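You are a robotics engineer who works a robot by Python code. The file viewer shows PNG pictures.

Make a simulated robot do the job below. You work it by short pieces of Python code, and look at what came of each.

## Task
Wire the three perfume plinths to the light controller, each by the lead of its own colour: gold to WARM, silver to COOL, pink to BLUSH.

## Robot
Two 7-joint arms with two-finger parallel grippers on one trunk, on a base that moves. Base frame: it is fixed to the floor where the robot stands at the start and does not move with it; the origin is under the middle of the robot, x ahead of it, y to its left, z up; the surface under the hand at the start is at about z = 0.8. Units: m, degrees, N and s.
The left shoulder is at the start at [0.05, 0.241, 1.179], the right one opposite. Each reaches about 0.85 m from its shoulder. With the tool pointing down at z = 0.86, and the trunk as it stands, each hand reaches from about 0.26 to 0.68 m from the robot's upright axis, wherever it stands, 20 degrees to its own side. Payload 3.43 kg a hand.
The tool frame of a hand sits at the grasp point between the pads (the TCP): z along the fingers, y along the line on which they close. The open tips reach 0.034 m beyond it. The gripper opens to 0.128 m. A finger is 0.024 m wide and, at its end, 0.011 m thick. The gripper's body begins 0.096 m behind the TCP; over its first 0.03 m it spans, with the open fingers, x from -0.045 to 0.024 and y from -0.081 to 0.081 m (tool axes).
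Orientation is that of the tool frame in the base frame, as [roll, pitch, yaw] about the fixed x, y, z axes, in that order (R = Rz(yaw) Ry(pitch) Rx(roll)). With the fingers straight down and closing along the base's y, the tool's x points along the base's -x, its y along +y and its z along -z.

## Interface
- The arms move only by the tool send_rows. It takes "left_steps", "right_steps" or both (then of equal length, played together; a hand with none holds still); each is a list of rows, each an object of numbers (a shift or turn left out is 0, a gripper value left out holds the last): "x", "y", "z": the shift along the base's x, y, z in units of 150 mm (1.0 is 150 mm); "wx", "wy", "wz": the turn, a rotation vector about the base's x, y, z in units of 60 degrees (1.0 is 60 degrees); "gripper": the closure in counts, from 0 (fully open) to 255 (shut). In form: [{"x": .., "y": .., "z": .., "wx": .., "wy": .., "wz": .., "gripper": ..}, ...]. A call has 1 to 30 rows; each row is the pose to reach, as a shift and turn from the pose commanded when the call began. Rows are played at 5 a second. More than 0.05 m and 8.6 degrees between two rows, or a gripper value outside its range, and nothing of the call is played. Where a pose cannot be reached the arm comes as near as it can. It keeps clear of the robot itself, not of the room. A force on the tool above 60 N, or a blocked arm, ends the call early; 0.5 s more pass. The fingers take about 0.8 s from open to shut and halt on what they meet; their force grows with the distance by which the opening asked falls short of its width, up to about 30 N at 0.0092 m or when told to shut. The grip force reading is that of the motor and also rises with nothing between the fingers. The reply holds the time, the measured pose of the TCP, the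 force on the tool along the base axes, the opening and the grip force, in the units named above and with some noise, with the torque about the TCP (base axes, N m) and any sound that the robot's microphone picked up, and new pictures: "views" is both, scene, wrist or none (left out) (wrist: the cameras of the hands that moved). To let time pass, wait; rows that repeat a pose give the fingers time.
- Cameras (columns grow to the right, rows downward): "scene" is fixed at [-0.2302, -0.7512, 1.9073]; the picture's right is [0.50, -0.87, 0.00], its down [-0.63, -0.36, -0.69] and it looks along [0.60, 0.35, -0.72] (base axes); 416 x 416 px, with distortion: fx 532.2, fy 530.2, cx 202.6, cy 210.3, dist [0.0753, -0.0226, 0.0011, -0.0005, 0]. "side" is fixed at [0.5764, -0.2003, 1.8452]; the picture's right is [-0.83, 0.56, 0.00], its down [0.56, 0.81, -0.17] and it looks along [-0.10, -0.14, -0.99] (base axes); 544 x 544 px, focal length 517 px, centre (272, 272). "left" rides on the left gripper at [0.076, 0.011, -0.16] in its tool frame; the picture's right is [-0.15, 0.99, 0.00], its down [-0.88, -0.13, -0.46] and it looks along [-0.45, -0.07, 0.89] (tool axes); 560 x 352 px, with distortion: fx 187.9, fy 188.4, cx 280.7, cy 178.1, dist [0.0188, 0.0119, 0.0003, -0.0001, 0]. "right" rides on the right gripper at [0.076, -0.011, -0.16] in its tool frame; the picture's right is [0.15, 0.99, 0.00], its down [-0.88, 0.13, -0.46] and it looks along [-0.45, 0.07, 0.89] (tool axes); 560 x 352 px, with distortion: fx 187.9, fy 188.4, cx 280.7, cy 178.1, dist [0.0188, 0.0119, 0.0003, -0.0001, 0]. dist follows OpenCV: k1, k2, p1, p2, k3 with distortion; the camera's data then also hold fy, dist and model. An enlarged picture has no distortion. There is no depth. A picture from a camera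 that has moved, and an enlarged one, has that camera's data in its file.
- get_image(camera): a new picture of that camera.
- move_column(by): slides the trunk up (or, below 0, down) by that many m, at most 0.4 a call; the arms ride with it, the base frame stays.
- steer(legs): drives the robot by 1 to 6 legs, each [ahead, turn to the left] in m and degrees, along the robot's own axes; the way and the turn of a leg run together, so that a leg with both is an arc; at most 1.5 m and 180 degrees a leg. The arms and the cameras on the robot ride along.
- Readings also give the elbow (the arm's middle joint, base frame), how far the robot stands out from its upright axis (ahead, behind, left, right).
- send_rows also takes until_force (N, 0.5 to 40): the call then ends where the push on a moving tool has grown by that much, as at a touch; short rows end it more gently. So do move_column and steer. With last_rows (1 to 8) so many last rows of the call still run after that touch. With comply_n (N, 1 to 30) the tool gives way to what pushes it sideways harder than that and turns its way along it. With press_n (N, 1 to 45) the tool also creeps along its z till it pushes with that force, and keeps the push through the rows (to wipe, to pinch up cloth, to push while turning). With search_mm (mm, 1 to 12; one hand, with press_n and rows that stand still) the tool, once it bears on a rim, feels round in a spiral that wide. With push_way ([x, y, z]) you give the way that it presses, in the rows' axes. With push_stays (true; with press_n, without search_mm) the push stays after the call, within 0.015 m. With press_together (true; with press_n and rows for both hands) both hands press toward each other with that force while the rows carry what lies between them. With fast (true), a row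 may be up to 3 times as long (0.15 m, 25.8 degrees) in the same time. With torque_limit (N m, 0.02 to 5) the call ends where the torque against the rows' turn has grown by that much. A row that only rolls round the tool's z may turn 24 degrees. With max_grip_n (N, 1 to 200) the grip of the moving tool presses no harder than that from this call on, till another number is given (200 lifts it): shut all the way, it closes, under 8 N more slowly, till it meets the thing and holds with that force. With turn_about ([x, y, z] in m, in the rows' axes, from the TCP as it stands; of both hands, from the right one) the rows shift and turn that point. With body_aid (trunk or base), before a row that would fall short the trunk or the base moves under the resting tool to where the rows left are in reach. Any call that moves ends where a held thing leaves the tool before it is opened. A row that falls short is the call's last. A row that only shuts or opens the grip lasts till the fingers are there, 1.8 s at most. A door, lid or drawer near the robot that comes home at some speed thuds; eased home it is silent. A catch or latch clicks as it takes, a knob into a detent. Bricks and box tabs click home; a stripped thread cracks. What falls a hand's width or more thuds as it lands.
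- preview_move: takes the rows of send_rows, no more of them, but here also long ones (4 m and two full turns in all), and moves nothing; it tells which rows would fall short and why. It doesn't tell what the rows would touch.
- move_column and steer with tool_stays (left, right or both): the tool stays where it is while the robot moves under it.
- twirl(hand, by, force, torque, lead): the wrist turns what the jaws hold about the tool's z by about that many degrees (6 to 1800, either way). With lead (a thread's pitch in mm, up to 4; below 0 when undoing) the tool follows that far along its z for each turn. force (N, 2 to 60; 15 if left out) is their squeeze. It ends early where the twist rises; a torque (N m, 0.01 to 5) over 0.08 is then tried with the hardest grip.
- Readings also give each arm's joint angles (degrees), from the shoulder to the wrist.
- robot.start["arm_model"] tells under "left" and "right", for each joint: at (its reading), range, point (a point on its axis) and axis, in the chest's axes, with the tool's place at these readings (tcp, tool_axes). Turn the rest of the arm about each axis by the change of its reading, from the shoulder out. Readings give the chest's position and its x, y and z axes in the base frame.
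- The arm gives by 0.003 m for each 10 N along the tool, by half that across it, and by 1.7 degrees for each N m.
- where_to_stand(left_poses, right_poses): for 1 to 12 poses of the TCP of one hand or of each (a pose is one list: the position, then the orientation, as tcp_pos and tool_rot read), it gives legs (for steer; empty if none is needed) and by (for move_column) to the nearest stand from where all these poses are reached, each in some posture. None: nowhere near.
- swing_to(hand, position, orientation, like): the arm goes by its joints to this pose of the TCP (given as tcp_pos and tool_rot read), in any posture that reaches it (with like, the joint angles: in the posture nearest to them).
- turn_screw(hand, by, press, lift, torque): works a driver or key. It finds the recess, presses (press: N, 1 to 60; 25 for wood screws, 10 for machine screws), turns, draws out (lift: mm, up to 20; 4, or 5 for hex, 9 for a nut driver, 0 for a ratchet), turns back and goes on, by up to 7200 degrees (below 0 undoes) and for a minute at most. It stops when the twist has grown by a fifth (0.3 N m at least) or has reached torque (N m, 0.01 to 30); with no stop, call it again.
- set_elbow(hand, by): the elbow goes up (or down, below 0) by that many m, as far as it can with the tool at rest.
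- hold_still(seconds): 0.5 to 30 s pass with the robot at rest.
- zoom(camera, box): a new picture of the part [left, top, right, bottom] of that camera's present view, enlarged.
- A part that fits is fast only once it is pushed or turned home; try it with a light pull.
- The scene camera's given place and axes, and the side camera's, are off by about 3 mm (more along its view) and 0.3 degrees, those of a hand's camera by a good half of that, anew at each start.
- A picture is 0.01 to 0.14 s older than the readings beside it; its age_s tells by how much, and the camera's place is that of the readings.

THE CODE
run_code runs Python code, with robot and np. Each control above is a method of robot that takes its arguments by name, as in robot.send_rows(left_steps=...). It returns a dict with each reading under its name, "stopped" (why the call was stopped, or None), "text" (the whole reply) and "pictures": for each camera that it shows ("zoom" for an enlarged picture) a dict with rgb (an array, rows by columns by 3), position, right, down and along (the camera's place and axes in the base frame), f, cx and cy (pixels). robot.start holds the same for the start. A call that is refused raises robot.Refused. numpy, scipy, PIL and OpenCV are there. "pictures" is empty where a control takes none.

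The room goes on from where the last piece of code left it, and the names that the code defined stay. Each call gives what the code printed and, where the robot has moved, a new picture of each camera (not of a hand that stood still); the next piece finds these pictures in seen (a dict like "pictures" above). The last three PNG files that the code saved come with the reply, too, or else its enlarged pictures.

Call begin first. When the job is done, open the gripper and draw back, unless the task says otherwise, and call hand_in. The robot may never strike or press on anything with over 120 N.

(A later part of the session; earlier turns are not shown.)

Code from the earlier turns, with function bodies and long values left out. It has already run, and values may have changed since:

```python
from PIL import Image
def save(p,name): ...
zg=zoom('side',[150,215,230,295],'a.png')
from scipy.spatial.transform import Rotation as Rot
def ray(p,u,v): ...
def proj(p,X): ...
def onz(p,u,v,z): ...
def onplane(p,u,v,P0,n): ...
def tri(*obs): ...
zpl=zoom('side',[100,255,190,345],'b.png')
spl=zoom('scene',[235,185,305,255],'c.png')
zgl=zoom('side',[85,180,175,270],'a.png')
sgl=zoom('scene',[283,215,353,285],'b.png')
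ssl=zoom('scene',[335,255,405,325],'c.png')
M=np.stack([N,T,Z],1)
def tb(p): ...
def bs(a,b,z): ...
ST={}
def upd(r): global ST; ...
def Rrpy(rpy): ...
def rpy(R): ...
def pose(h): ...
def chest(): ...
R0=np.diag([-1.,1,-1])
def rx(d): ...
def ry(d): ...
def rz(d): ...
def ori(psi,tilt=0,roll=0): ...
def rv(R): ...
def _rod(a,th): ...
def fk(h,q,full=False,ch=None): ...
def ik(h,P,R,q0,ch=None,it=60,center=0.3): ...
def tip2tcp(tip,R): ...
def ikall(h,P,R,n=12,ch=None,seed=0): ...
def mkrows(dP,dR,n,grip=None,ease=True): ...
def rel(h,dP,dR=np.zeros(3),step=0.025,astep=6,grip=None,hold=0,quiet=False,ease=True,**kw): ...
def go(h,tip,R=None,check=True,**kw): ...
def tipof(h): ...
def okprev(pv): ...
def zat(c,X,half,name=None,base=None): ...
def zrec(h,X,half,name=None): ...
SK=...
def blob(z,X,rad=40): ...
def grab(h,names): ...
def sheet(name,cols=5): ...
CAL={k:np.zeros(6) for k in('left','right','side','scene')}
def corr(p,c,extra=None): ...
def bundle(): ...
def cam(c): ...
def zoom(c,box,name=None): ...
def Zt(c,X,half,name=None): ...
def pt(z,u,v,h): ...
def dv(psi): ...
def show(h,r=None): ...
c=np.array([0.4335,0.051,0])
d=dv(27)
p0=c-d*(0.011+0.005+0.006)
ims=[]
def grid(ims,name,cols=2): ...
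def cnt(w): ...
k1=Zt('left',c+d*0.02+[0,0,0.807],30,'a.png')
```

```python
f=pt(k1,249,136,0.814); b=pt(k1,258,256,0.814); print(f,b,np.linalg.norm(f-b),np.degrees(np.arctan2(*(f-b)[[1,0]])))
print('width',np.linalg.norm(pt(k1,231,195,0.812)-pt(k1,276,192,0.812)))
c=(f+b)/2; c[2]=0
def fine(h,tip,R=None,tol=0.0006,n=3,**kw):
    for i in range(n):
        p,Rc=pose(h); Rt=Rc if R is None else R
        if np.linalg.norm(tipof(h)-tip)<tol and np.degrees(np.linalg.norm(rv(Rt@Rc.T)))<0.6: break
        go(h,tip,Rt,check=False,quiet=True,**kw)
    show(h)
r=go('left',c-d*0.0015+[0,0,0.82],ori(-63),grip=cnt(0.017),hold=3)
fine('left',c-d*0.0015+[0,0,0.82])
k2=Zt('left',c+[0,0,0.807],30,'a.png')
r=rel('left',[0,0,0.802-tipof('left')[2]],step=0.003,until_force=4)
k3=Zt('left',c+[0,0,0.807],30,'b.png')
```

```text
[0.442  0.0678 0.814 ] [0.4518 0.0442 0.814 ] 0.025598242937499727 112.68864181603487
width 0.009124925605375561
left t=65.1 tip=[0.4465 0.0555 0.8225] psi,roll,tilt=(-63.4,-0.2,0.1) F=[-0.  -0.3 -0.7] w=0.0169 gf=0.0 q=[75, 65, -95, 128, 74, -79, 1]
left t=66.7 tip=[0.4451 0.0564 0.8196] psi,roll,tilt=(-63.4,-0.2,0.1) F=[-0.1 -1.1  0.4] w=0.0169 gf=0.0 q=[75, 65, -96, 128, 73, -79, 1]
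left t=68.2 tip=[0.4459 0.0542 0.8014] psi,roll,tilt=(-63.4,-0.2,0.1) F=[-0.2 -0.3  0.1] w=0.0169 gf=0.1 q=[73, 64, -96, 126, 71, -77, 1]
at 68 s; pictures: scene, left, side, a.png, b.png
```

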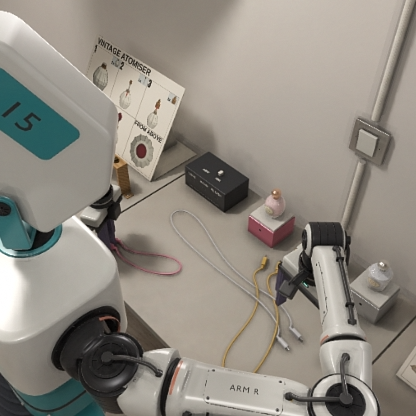

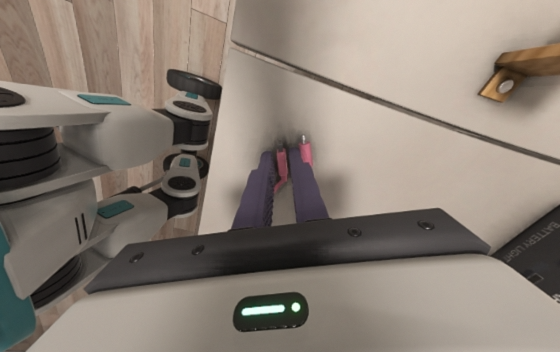

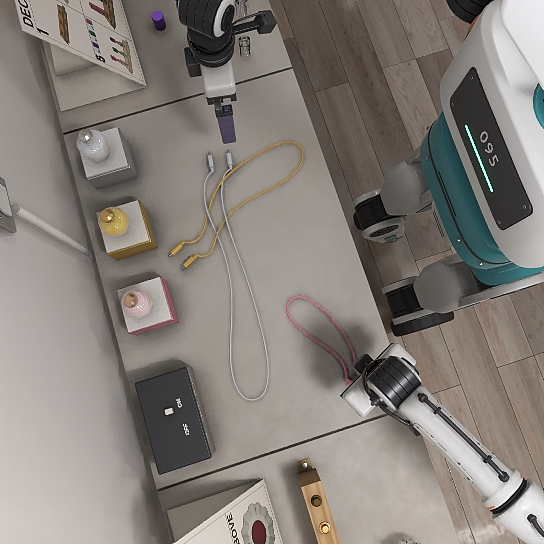

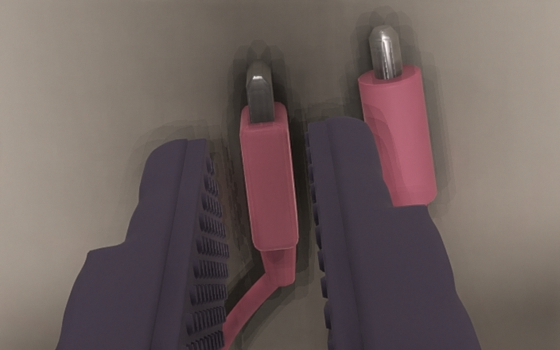

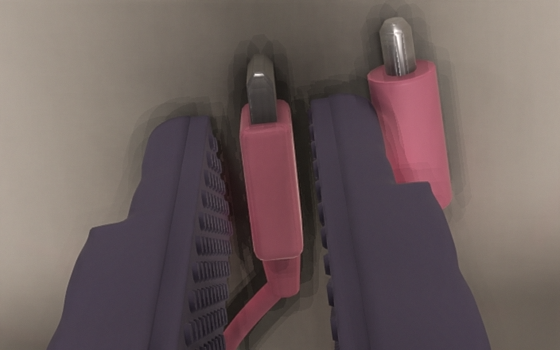

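```python
CMD={}
def cmd(h):
    if h not in CMD: CMD[h]=[*pose(h),1]
    return CMD[h][0],CMD[h][1]
def rel(h,dP,dR=np.zeros(3),step=0.025,astep=6,grip=None,hold=0,quiet=False,ease=True,**kw):
    dP=np.array(dP,float); dR=np.array(dR,float); p0,Rc=cmd(h)
    n=int(max(1,np.ceil(np.linalg.norm(dP)/step),np.ceil(np.degrees(np.linalg.norm(dR))/astep)))
    k=int(np.ceil((n+hold)/30))
    for j in range(k):
        rows=mkrows(dP/k,dR/k,int(np.ceil(n/k)),grip,ease)
        if j==k-1: rows+=[rows[-1]]*min(hold,30-len(rows))
        r=upd(robot.send_rows(**{h+'_steps':rows},**kw))
        if r['stopped']: break
    pm,Rm=pose(h)
    if 'turn_about' in kw:
        ta=np.array(kw['turn_about']); pe=p0+dP+ta-Rot.from_rotvec(dR).apply(ta)
    else: pe=p0+dP
    Re=Rot.from_rotvec(dR).as_matrix()@Rc
    if r['stopped'] or any(a in kw for a in('press_n','comply_n','search_mm')) or np.linalg.norm(pm-pe)>0.005: CMD.pop(h,None)
    else:
        m=min(CMD[h][2]+1,6)
        CMD[h]=[pe+(pm-pe)/m,Rot.from_rotvec(rv(Rm@Re.T)/m).as_matrix()@Re,m]
    if not quiet: show(h,r)
    return r
def go(h,tip,R=None,check=True,**kw):
    p,Rc=cmd(h)
    if R is None: R=Rc
    P=tip2tcp(bs(*tip),R); dP=P-p; dR=rv(R@Rc.T)
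    if check:
        pv=robot.preview_move(**{h+'_steps':mkrows(dP,dR,12,ease=False)})
        if not okprev(pv): raise RuntimeError('PREVIEW: '+pv['text'])
    return rel(h,dP,dR,**kw)
def grip(h,w,hold=4,**kw): return rel(h,[0,0,0],grip=255 if w is None else cnt(w),hold=hold,**kw)
r=grip('left',None)
k1=Zt('left',tipof('left')+[0,0,0.006],30)
r=go('left',(0.47,0.05,0.90),step=0.015)
k2=Zt('left',tipof('left')+[0,0,0.006],30)
grid([k1['rgb'],k2['rgb']],'a.png')
Zt('scene',(0.48,-0.02,0.84),55,'b.png')
Zt('side',(0.48,-0.02,0.84),70,'c.png')
```

```text
left t=69.8 tip=[0.4459 0.0542 0.8014] psi,roll,tilt=(-63.4,-0.2,0.1) F=[0.1 0.3 0.2] w=0.0078 gf=30.3 q=[73, 64, -96, 126, 71, -77, 1]
left t=71.6 tip=[0.4683 0.0519 0.9016] psi,roll,tilt=(-63.4,-0.4,0.1) F=[-0.1 -0.  -0.8] w=0.0078 gf=30.1 q=[83, 64, -88, 126, 86, -88, -1]
at 72 s; pictures: scene, left, side, a.png, b.png, c.png
```

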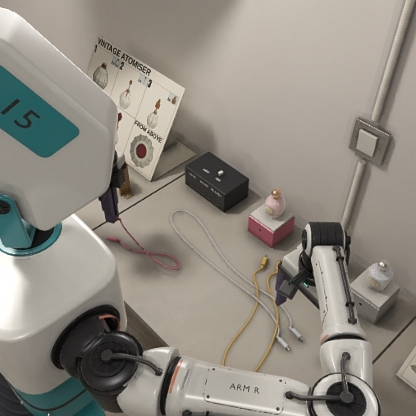

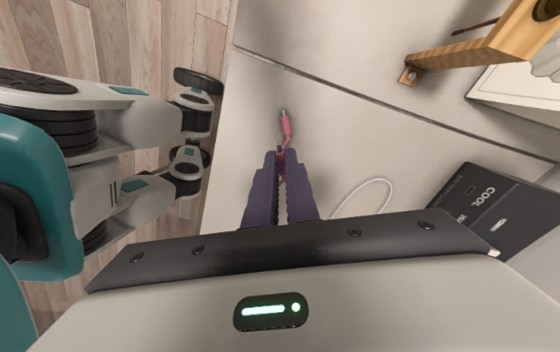

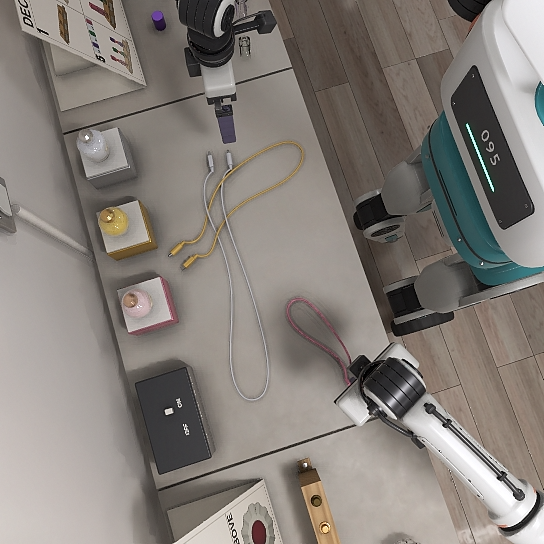

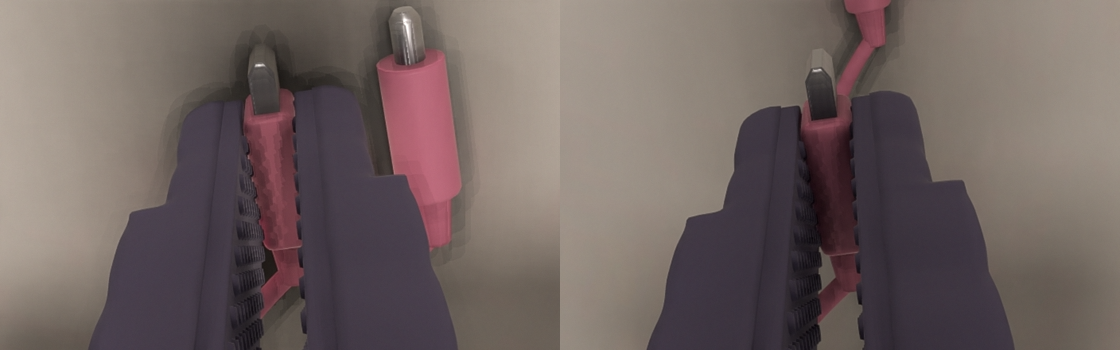

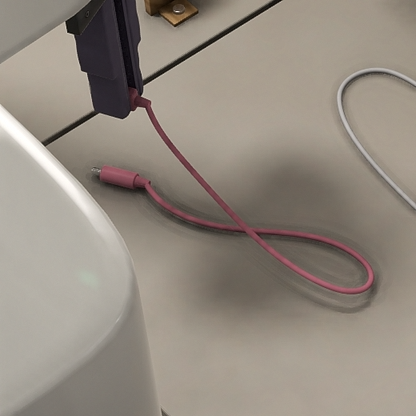

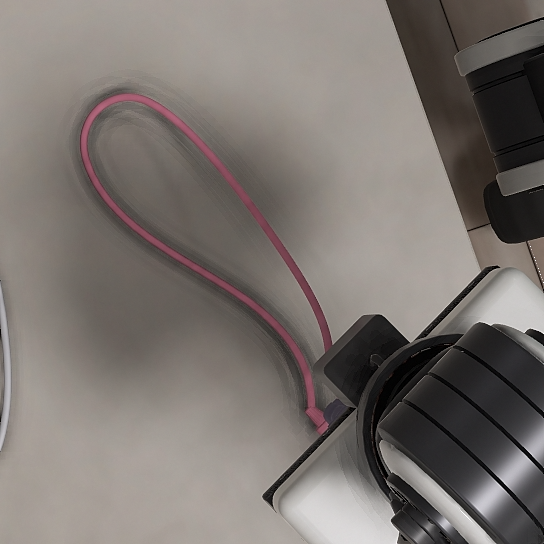

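```python
r=go('left',(0.43,0.045,0.83),step=0.015)
r=go('left',(0.428,0.045,0.802),step=0.004,until_force=4)
r=grip('left',0.02)
r=go('left',(0.43,0.045,0.86),step=0.015)
r=go('left',(0.48,0.10,0.98),ori(-20))
gz=Zt('side',(0.52,-0.40,0.80),90,'a.png')
Zt('side',(0.47,-0.02,0.80),70,'b.png')
```

```text
left t=73.3 tip=[0.4296 0.0449 0.8304] psi,roll,tilt=(-63.4,-0.3,0.0) F=[-0.3 -0.2 -0.1] w=0.0078 gf=29.4 q=[78, 65, -97, 132, 74, -80, 5]
left t=75.3 tip=[0.4281 0.0459 0.8028] psi,roll,tilt=(-63.4,-0.3,0.0) F=[-0.1  0.1  0.2] w=0.0078 gf=30.7 q=[74, 64, -99, 130, 70, -77, 6]
left t=76.7 tip=[0.428  0.0458 0.8028] psi,roll,tilt=(-63.4,-0.3,0.0) F=[ 0.6 -0.3 -0.3] w=0.02 gf=0.0 q=[74, 64, -99, 130, 70, -77, 6]
left t=77.9 tip=[0.4297 0.0455 0.8602] psi,roll,tilt=(-63.4,-0.3,0.0) F=[-0.2  0.   0.4] w=0.02 gf=0.1 q=[80, 66, -93, 134, 79, -84, 5]
left t=80.0 tip=[0.4796 0.1014 0.9807] psi,roll,tilt=(-19.9,0.0,0.3) F=[-0.5 -0.3 -0.3] w=0.02 gf=0.1 q=[93, 70, -82, 122, 97, -98, 33]
at 80 s; pictures: scene, left, side, a.png, b.png
```

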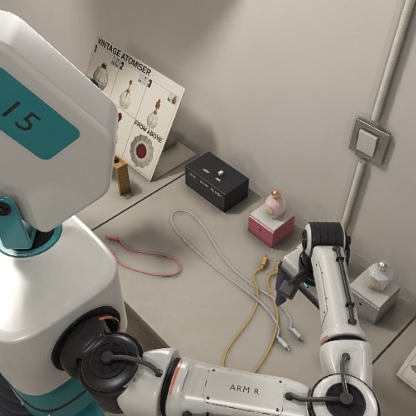

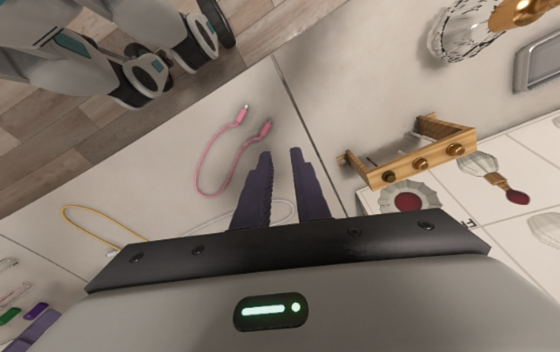

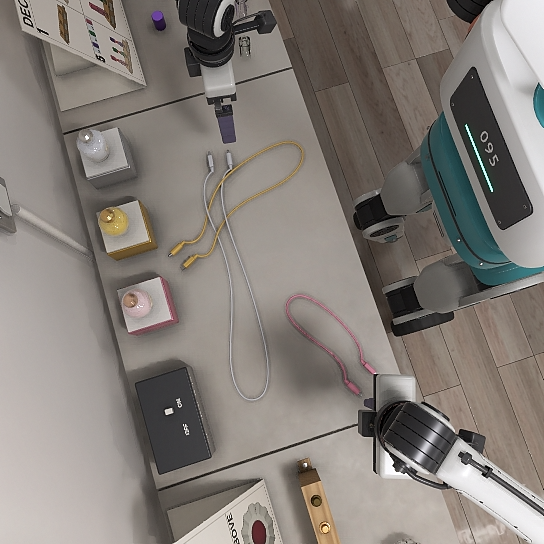

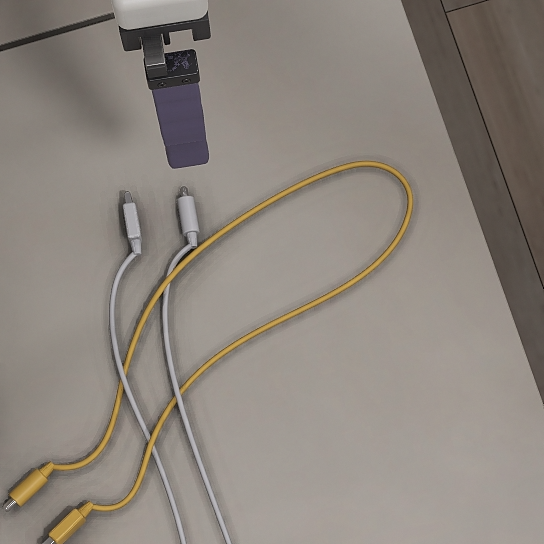

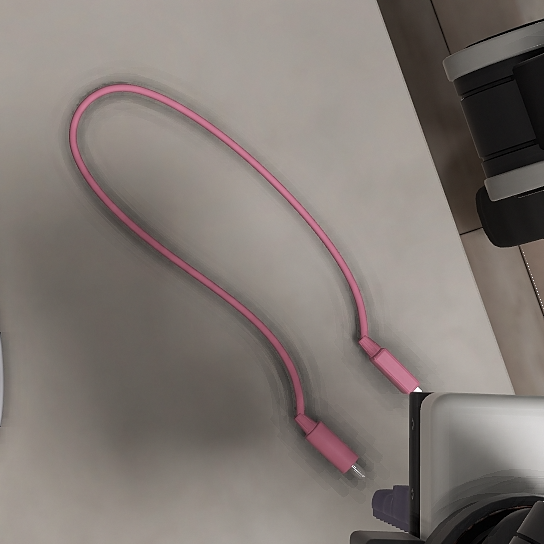

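```python
r=upd(robot.steer(legs=[[0.06,0]])); CMD.clear()
print(r['robot x, y, heading'],tb([*r['robot x, y, heading'][:2],0]),r['stopped']); show('left'); show('right',r)
def chk(h,tip,R,q0=None):
    q,e,m,el=ik(h,tip2tcp(bs(*tip),R),R,q0 if q0 is not None else ST[h+'_joint angles'])
    print(h,np.round(tip,3),'err %.4f margin %.0f'%(e,m),np.round(q).astype(int).tolist(),'elbow',np.round(tb(el),2)); return q
for tip in[(0.58,-0.2,0.92),(0.60,-0.2,0.88)]:
  for roll in(45,):
    chk('right',tip,ori(0,0,roll)); chk('left',tip,ori(0,0,roll-90))
print(tb(ori(0,0,45)[:,2]))
for k in('pink','gold','silver'): chk('right',(0.745,SK[k][1],0.834),ori(0))
for k in('pink','blush','cool'): chk('left',(0.745,SK[k][1],0.834),ori(0))
```

```text
[0.0994, -0.2405, -17.3] [ 0.1643 -0.2018  0.    ] None
left t=81.4 tip=[0.5383 0.0997 0.9803] psi,roll,tilt=(-20.0,0.1,0.2) F=[-0.7  0.3 -1.2] w=0.02 gf=0.1 q=[93, 70, -82, 122, 96, -98, 33]
right t=81.4 tip=[ 0.6096 -0.5006  0.9508] psi,roll,tilt=(-8.3,-0.3,0.1) F=[-0.1 -0.6 -0.1] w=0.128 gf=0.1 q=[99, 60, -97, 106, 94, -90, 54]
right [ 0.58 -0.2   0.92] err 0.0000 margin 33 [71, 46, -83, 111, 100, -49, 54] elbow [ 0.43 -0.65  1.12]
left [ 0.58 -0.2   0.92] err 0.0000 margin 32 [69, 47, -80, 112, 98, -50, 56] elbow [0.43 0.25 1.12]
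right [ 0.6  -0.2   0.88] err 0.0000 margin 40 [67, 43, -83, 104, 100, -48, 48] elbow [ 0.43 -0.64  1.1 ]
left [ 0.6  -0.2   0.88] err 0.0000 margin 39 [64, 44, -80, 105, 98, -49, 49] elbow [0.43 0.24 1.1 ]
[ 0.      0.7071 -0.7071]
right [ 0.745 -0.201  0.834] err 0.0000 margin 17 [82, -6, -94, 38, 87, -82, 44] elbow [ 0.52 -0.39  1.15]
right [ 0.745 -0.361  0.834] err 0.0000 margin 36 [84, 21, -97, 62, 89, -79, 40] elbow [ 0.51 -0.54  1.16]
right [ 0.745 -0.521  0.834] err 0.0000 margin 36 [83, 38, -96, 61, 90, -79, 23] elbow [ 0.47 -0.62  1.16]
left [ 0.745 -0.201  0.834] err 0.0000 margin 19 [81, -4, -93, 40, 86, -82, 45] elbow [ 0.52 -0.    1.15]
left [ 0.745 -0.031  0.834] err 0.0000 margin 35 [83, 24, -96, 64, 88, -80, 41] elbow [0.51 0.15 1.16]
left [0.745 0.068 0.834] err 0.0000 margin 36 [83, 35, -95, 65, 88, -79, 31] elbow [0.48 0.2  1.16]
at 81 s; pictures: scene, right, left, side
```

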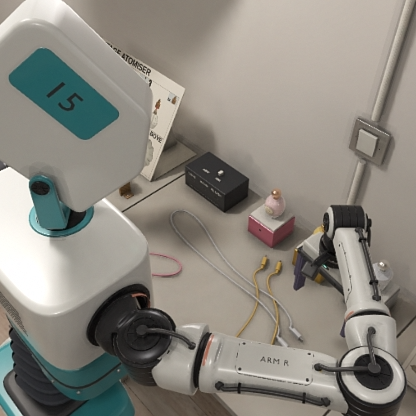

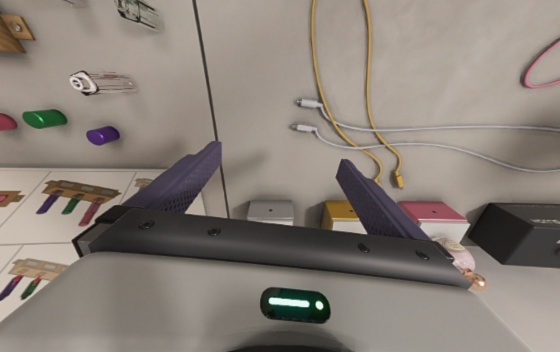

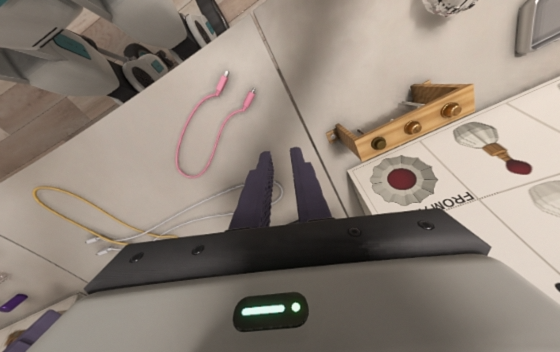

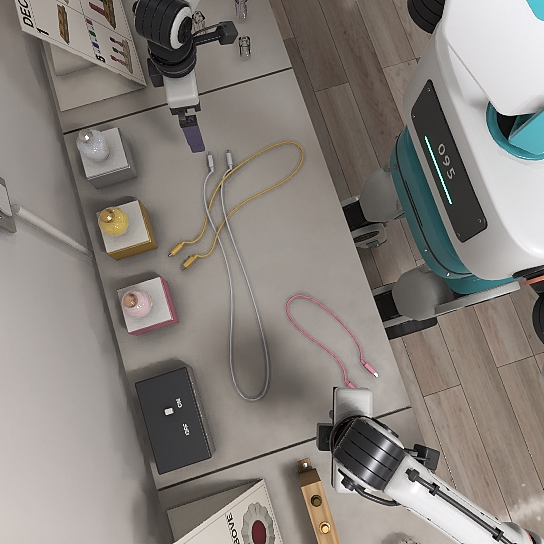

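```python
H0=np.array([0.60,-0.20,0.92])
zr=tb(ori(0,0,45)[:,2]); zl=tb(ori(0,0,-45)[:,2])
r=go('right',(0.58,-0.35,0.97),ori(0,0,20),grip=cnt(0.01))
r=go('right',H0+zr*0.006,ori(0,0,45))
r=go('left',(0.55,-0.02,0.99),ori(0,0,-20),grip=cnt(0.026))
r=go('left',H0+[-0.028,0,0]-zl*0.05,ori(0,0,-45))
for da in(-0.034,-0.030,-0.027,-0.025):
    p,Rc=cmd('left'); R=ori(0,0,-45); P=tip2tcp(bs(*(H0+[da,0,0]+zl*0.008)),R)
    print(da,robot.preview_move(left_steps=mkrows(P-p,rv(R@Rc.T),8))['text'])
Zt('left',H0,40,'a.png'); Zt('right',H0,40,'b.png')
```

```text
right t=83.0 tip=[ 0.5804 -0.3506  0.9708] psi,roll,tilt=(0.0,19.8,-0.0) F=[ 0.  -0.8  0.6] w=0.0096 gf=0.1 q=[95, 55, -90, 114, 105, -76, 57]
right t=84.8 tip=[ 0.6003 -0.1951  0.9151] psi,roll,tilt=(0.2,45.1,-0.1) F=[0.6 0.1 0.9] w=0.0096 gf=0.0 q=[75, 43, -88, 106, 104, -47, 50]
left t=86.3 tip=[ 0.5504 -0.0208  0.9909] psi,roll,tilt=(-0.0,-19.8,0.1) F=[ 0.5 -0.4  0. ] w=0.0257 gf=0.1 q=[88, 64, -78, 121, 105, -82, 58]
left t=88.0 tip=[ 0.5723 -0.1653  0.9557] psi,roll,tilt=(0.2,-44.9,-0.0) F=[-0.4  0.2 -0.6] w=0.0257 gf=0.1 q=[72, 54, -79, 116, 104, -53, 53]
-0.034 every row is in reach
-0.03 every row is in reach
-0.027 every row is in reach
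-0.025 every row is in reach
at 88 s; pictures: scene, right, left, side, a.png, b.png
```

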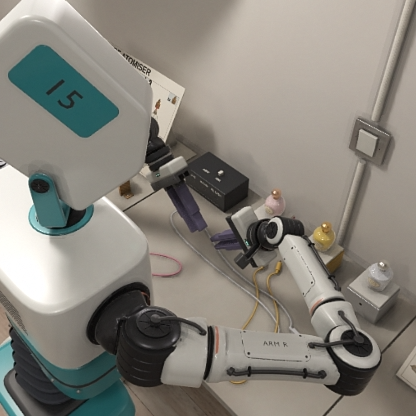

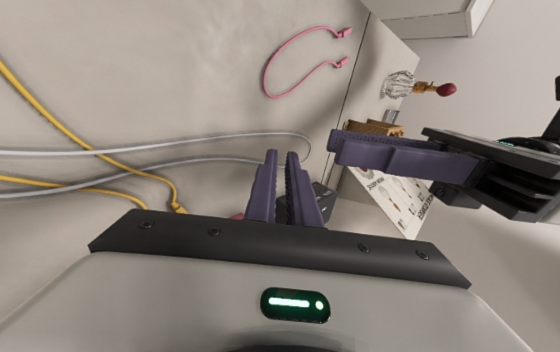

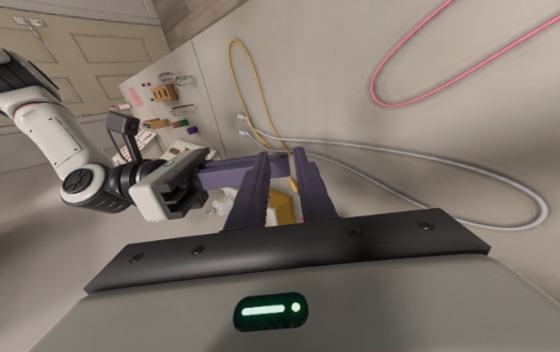

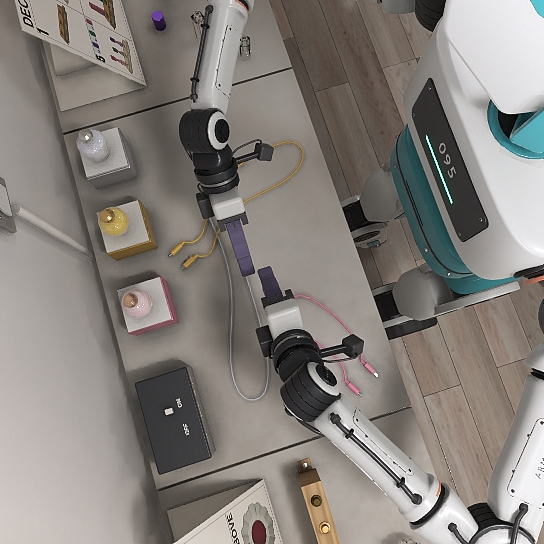

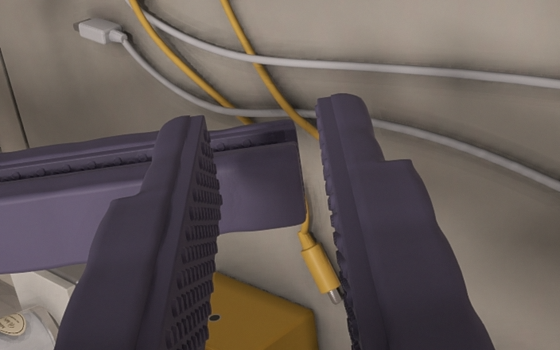

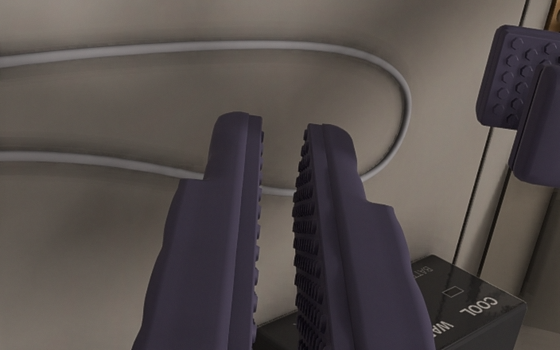

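```python
r=go('left',H0+[-0.028,0,0]+zl*0.008,ori(0,0,-45),step=0.005,until_force=4); show('right')
Zt('side',H0,35,'a.png'); Zt('right',H0,35,'b.png')
r=go('left',H0+[-0.028,0,0]-zl*0.06,ori(0,0,-45))
r=go('left',(0.55,0.03,0.99),ori(0,0,0))
r=go('right',(0.66,-0.30,0.90),ori(29,0,0),grip=cnt(0.024))
```

```text
left t=90.9 tip=[ 0.5716 -0.2066  0.9146] psi,roll,tilt=(0.5,-45.0,-0.3) F=[0.2 0.5 0.2] w=0.0257 gf=0.0 q=[71, 47, -84, 114, 97, -47, 58]
right t=90.9 tip=[ 0.6004 -0.1955  0.9155] psi,roll,tilt=(0.2,45.0,0.0) F=[ 0.1 -1.2  0.1] w=0.0096 gf=0.0 q=[75, 43, -88, 106, 104, -47, 50]
left t=91.9 tip=[ 0.5707 -0.158   0.9624] psi,roll,tilt=(-0.2,-44.9,0.1) F=[1.  0.6 0.6] w=0.0257 gf=0.1 q=[73, 56, -78, 116, 106, -54, 52]
left t=94.0 tip=[0.5499 0.0299 0.9889] psi,roll,tilt=(-0.1,-0.2,-0.0) F=[-0.4  0.2 -0.4] w=0.0257 gf=0.0 q=[94, 58, -83, 121, 97, -97, 64]
right t=96.1 tip=[ 0.6584 -0.3016  0.9008] psi,roll,tilt=(28.9,-0.1,0.2) F=[ 0.  -0.7 -0.5] w=0.0238 gf=0.1 q=[93, 25, -99, 88, 93, -82, 34]
at 96 s; pictures: scene, right, left, side, a.png, b.png
```

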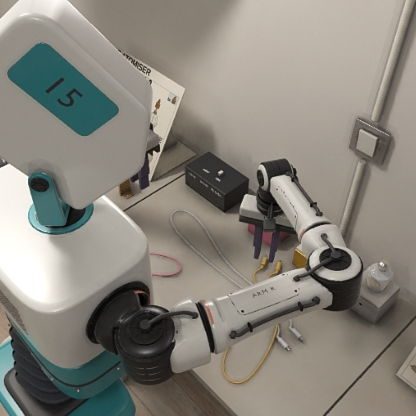

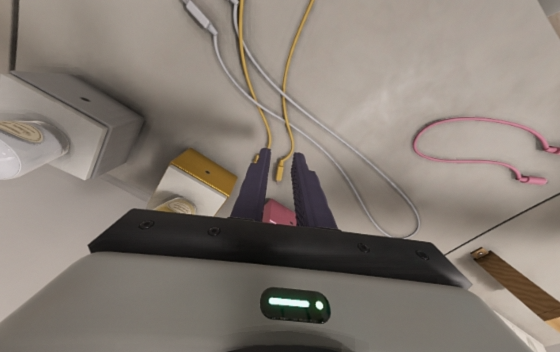

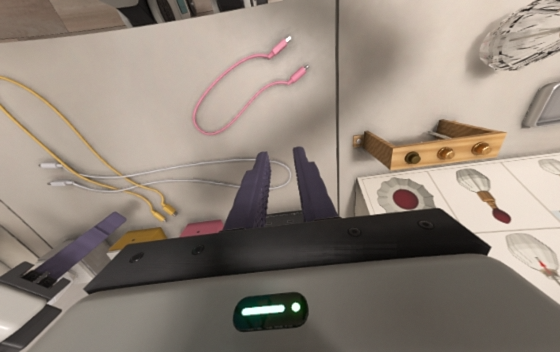

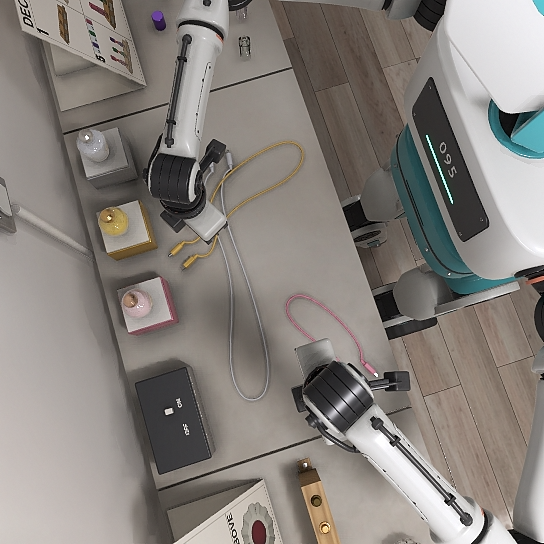

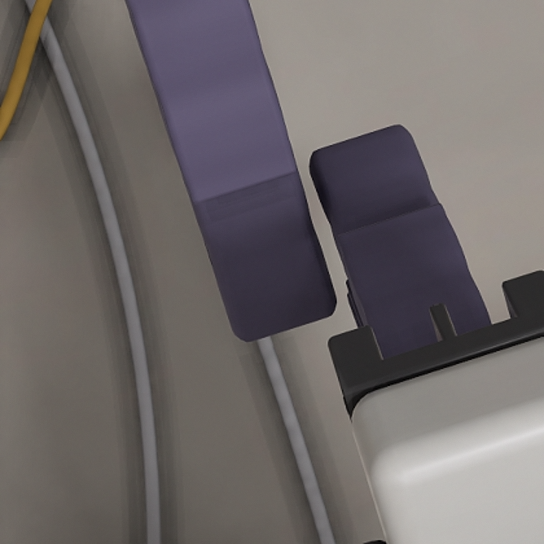

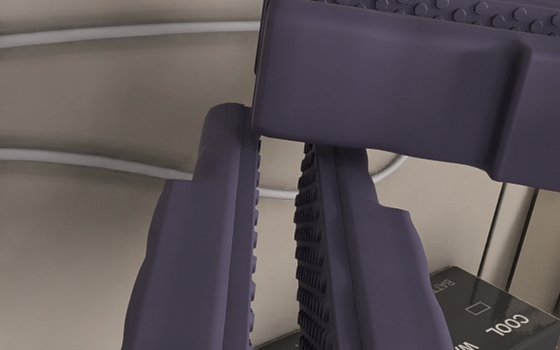

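```python
cs=lambda z:corr(z,CAL[z['hand']])
print('gold cap',tb(tri((cs(zgl),122,208),(cs(sgl),258,54))[0]),'pink cap',tb(tri((cs(zpl),174,270),(cs(spl),247,33))[0]))
print('silver cap',[pt(cs(ssl),292,38,z) for z in(0.95,0.955,0.96,0.97)])
zgc=cs(zg)
for nm,uv,h in[('usb front',(237,351),.810),('usb rear',(299,291),.810),('bar front',(148,262),.8065),('bar rear',(213,202),.8065)]: print(nm,pt(zgc,*uv,h))
r=go('right',(0.708,-0.268,0.835),ori(29,8),grip=cnt(0.024),hold=2)
k1=Zt('right',(0.708,-0.268,0.807),30,'a.png')
```

```text
gold cap [ 0.8101 -0.3608  0.9557] pink cap [ 0.8101 -0.2012  0.9555]
silver cap [array([ 0.8167, -0.517 ,  0.95  ]), array([ 0.8124, -0.5184,  0.955 ]), array([ 0.8082, -0.5198,  0.96  ]), array([ 0.7996, -0.5226,  0.97  ])]
usb front [ 0.7178 -0.2611  0.81  ]
usb rear [ 0.6951 -0.2731  0.81  ]
bar front [ 0.7362 -0.2963  0.8065]
bar rear [ 0.7125 -0.3082  0.8065]
right t=97.4 tip=[ 0.7074 -0.2679  0.8337] psi,roll,tilt=(29.3,0.3,7.9) F=[-1.3 -0.9 -0.3] w=0.0238 gf=0.1 q=[85, 20, -101, 79, 83, -70, 32]
at 97 s; pictures: scene, right, side, a.png
```

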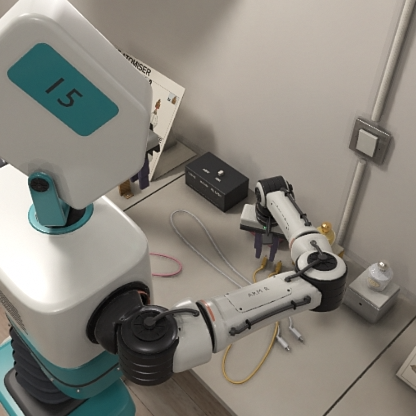

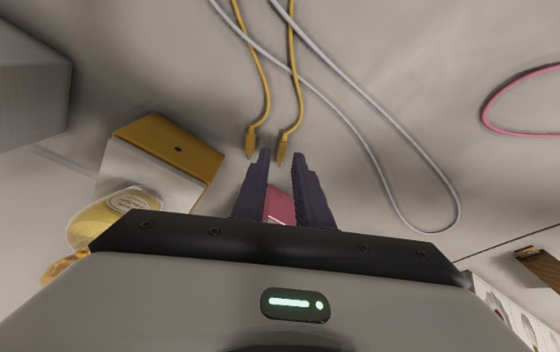

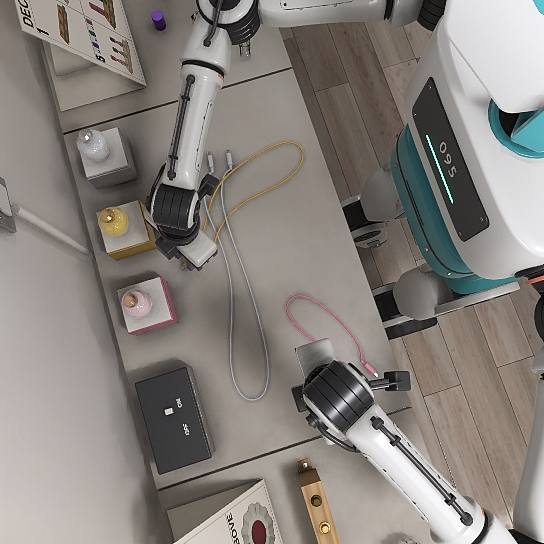

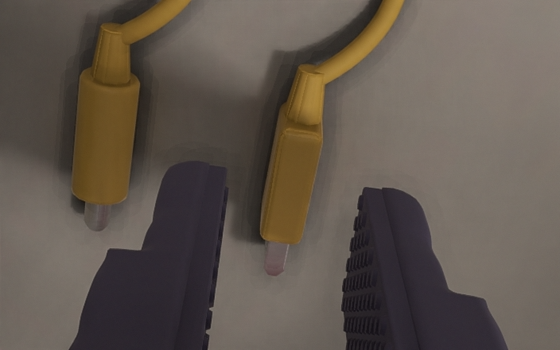

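```python
def axis_of(z,uvf,uvr,h):
    f=pt(z,*uvf,h); b=pt(z,*uvr,h); d=(f-b); L=np.linalg.norm(d); psi=np.degrees(np.arctan2(d[1],d[0]))
    print('front',f,'rear',b,'L %.4f psi %.1f'%(L,psi)); return f,b,psi
def zlow(tilt): return 0.8012+0.012*np.sin(np.radians(abs(tilt)))
f,b,psi=axis_of(k1,(281,241),(302,127),0.814)
c=(f+b)/2*[1,1,0]
r=go('right',c+[0,0,0.82],ori(psi,8))
r=go('right',c+[0,0,zlow(8)],step=0.004,until_force=4)
r=grip('right',None)
k2=Zt('right',c+[0,0,0.807],30,'a.png')
r=go('right',c+[-0.03,0,0.90],step=0.015)
r=go('right',(0.56,-0.20,0.91),ori(60,8),step=0.015)
```

```text
front [ 0.7169 -0.2606  0.814 ] rear [ 0.6939 -0.2731  0.814 ] L 0.0262 psi 28.6
right t=98.0 tip=[ 0.706  -0.2662  0.8192] psi,roll,tilt=(28.8,0.2,7.9) F=[ 0.3 -1.   0.2] w=0.0238 gf=0.1 q=[85, 19, -104, 78, 84, -67, 33]
right t=99.4 tip=[ 0.7059 -0.267   0.8023] psi,roll,tilt=(28.8,0.2,7.9) F=[0.4 1.  0. ] w=0.0238 gf=0.0 q=[83, 18, -104, 77, 83, -66, 32]
right t=100.9 tip=[ 0.7059 -0.267   0.8023] psi,roll,tilt=(28.8,0.2,7.9) F=[ 0.   0.2 -0.1] w=0.0079 gf=30.4 q=[83, 18, -104, 77, 83, -66, 32]
right t=102.7 tip=[ 0.6748 -0.2655  0.8999] psi,roll,tilt=(28.8,0.2,8.0) F=[-0.  -0.2  0.1] w=0.0077 gf=30.1 q=[92, 24, -99, 91, 87, -75, 38]
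right t=105.0 tip=[ 0.5614 -0.1997  0.91  ] psi,roll,tilt=(60.0,-0.2,8.1) F=[ 0.9 -0.3 -0.8] w=0.0077 gf=30.7 q=[93, 20, -99, 109, 86, -75, 30]
at 105 s; pictures: scene, right, side, a.png
```

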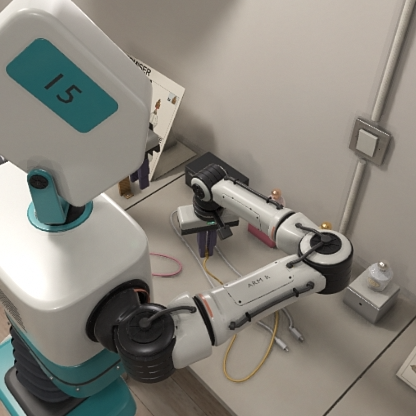

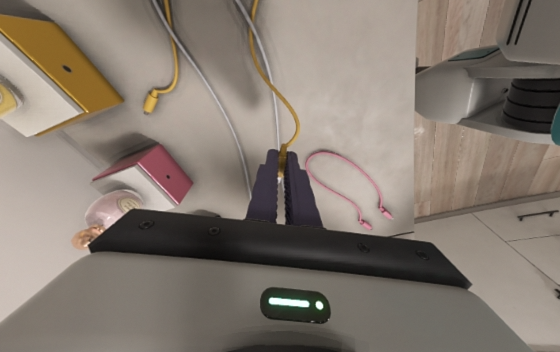

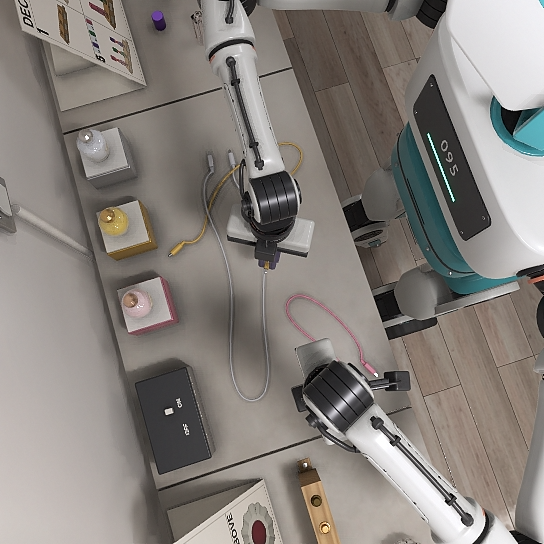

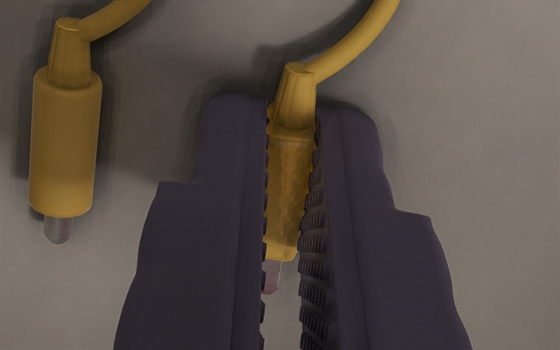

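```python
r=go('right',(0.45,-0.19,0.86),ori(85,8),step=0.015)
r=go('right',(0.45,-0.19,0.82),step=0.015)
r=go('right',(0.45,-0.19,zlow(8)+0.0005),step=0.004,until_force=4)
r=grip('right',0.026)
r=go('right',(0.46,-0.19,0.89),step=0.02)
r=go('right',(0.70,-0.31,0.88),ori(27,8))
r=go('right',(0.722,-0.303,0.835),ori(27,8),hold=2)
k1=Zt('right',(0.722,-0.303,0.807),30,'a.png')
```

```text
right t=108.0 tip=[ 0.4505 -0.1912  0.8605] psi,roll,tilt=(84.9,-0.2,8.0) F=[-0.2  0.2 -0.4] w=0.0077 gf=30.5 q=[88, 16, -105, 124, 77, -71, 24]
right t=109.0 tip=[ 0.4505 -0.1899  0.8193] psi,roll,tilt=(84.8,-0.2,8.0) F=[ 1.1  0.  -0.1] w=0.0077 gf=30.0 q=[84, 16, -109, 121, 70, -68, 24]
right t=110.3 tip=[ 0.4506 -0.1911  0.8032] psi,roll,tilt=(84.8,-0.2,8.0) F=[ 0.5  0.1 -0.1] w=0.0077 gf=30.3 q=[82, 15, -111, 119, 68, -67, 24]
right t=111.7 tip=[ 0.4506 -0.191   0.8032] psi,roll,tilt=(84.8,-0.2,8.0) F=[ 0.4  0.5 -0.1] w=0.0258 gf=0.0 q=[82, 15, -111, 119, 68, -67, 24]
right t=113.2 tip=[ 0.4597 -0.1908  0.8899] psi,roll,tilt=(84.8,-0.2,8.0) F=[ 0.5  0.2 -1. ] w=0.0258 gf=0.0 q=[91, 17, -101, 123, 82, -73, 21]
right t=115.8 tip=[ 0.6994 -0.31    0.8808] psi,roll,tilt=(27.3,0.4,8.0) F=[ 0.2 -0.3  0.4] w=0.0258 gf=0.0 q=[91, 28, -101, 87, 87, -72, 33]
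right t=116.9 tip=[ 0.721  -0.3027  0.8336] psi,roll,tilt=(27.3,0.3,8.0) F=[ 0.7 -0.2 -0.2] w=0.0258 gf=0.1 q=[85, 23, -102, 78, 85, -68, 29]
at 117 s; pictures: scene, right, side, a.png
```

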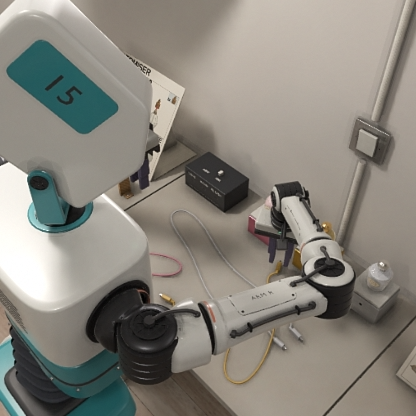

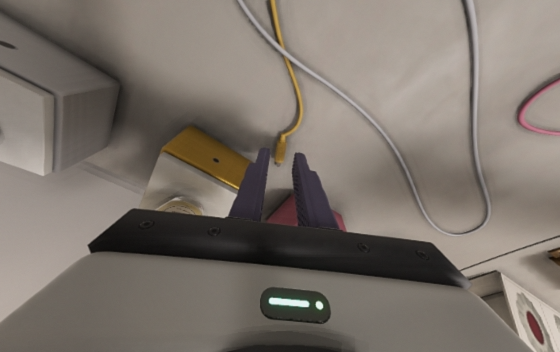

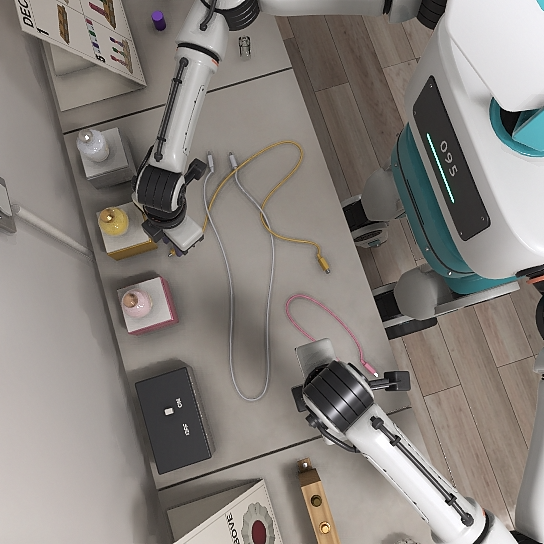

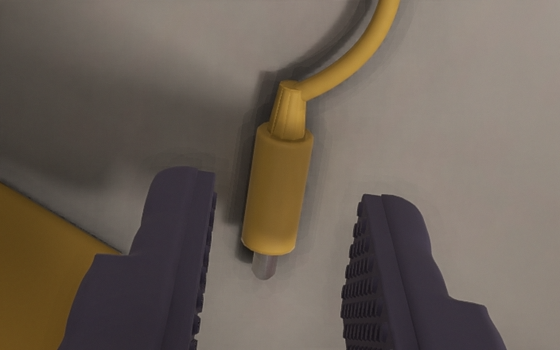

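```python
r=go('right',(0.68,-0.32,0.92),ori(10,8))
r=go('right',(0.60,-0.37,0.87),ori(0,0),grip=0,hold=2)
k1=Zt('right',(0.575,-0.37,0.803),55,'a.png')
r=go('right',(0.56,-0.56,1.0),ori(0,0))
zoom('side',[185,130,305,250],'b.png')
zoom('side',[235,180,305,250],'c.png')
```

```text
right t=118.2 tip=[ 0.6806 -0.3203  0.9192] psi,roll,tilt=(10.1,0.1,8.0) F=[ 0.2 -0.3  0. ] w=0.0258 gf=0.1 q=[94, 30, -98, 94, 86, -79, 54]
right t=119.6 tip=[ 0.5987 -0.3683  0.8697] psi,roll,tilt=(0.0,0.0,0.2) F=[ 0.5 -0.3  0.9] w=0.1279 gf=0.1 q=[89, 41, -100, 107, 86, -80, 66]
right t=122.1 tip=[ 0.561  -0.5591  1.0006] psi,roll,tilt=(0.1,0.0,0.0) F=[-0.4 -0.4  0.2] w=0.1279 gf=0.0 q=[107, 73, -97, 113, 98, -96, 39]
at 122 s; pictures: scene, right, side, a.png, b.png, c.png
```

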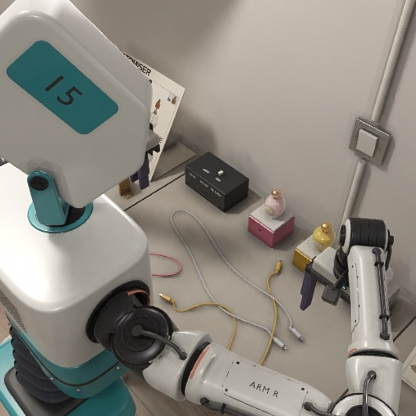

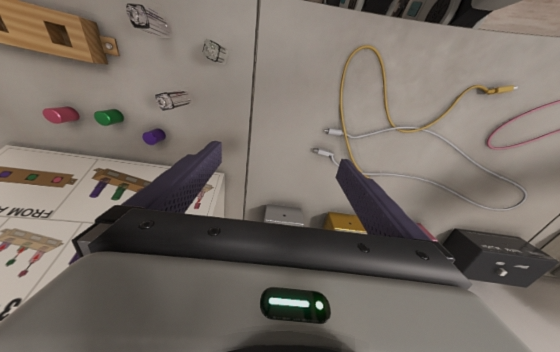

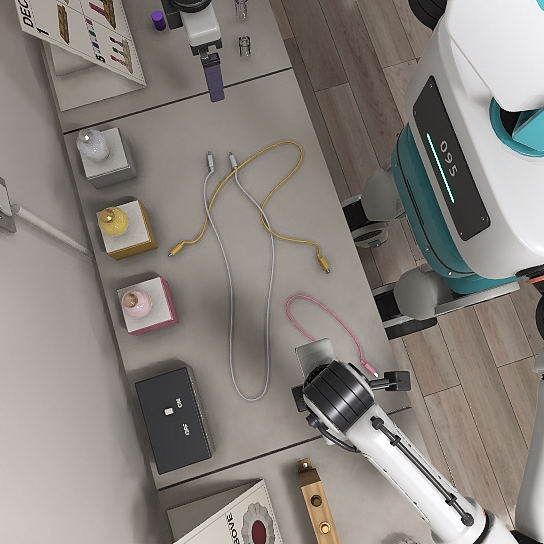

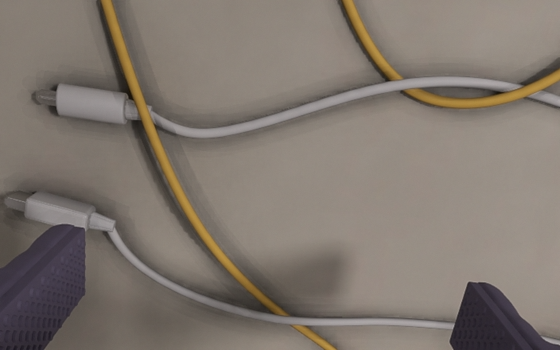

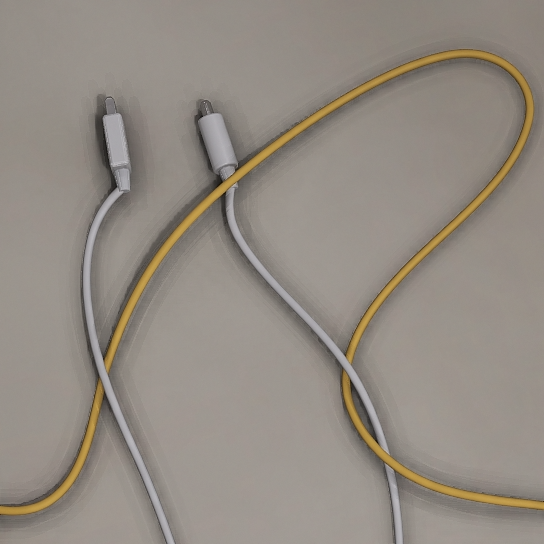

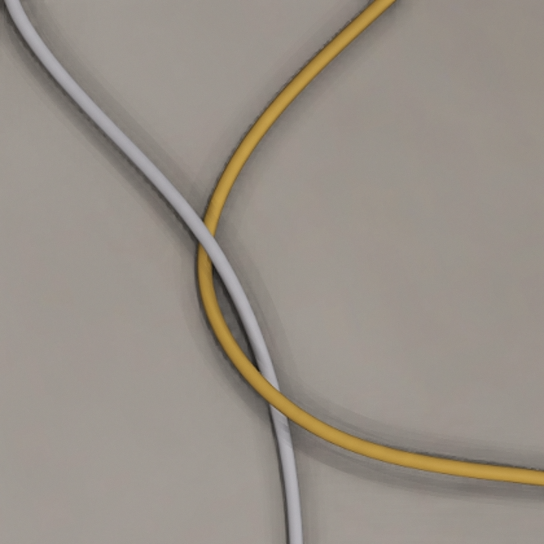

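```python
k=zoom('side',[185,130,255,200],'b.png')
print(pt(k,203,195,0.807),pt(k,212,285,0.807))
r=go('right',(0.60,-0.48,0.90),ori(-50,0),grip=cnt(0.024))
r=go('right',(0.595,-0.475,0.835),ori(-100,0),hold=2)
k1=Zt('right',(0.597,-0.46,0.807),30,'a.png')
```

```text
[ 0.5987 -0.476   0.807 ] [ 0.6038 -0.4505  0.807 ]
right t=124.3 tip=[ 0.6002 -0.4796  0.9   ] psi,roll,tilt=(-50.1,-0.2,-0.2) F=[0.3 0.2 0.9] w=0.0237 gf=0.0 q=[94, 58, -102, 108, 90, -81, 100]
right t=126.6 tip=[ 0.594  -0.4753  0.8353] psi,roll,tilt=(-99.9,-0.2,-0.0) F=[-0.7  0.1 -0.6] w=0.0237 gf=0.0 q=[84, 56, -102, 107, 82, -75, 152]
at 127 s; pictures: scene, right, side, b.png, a.png
```

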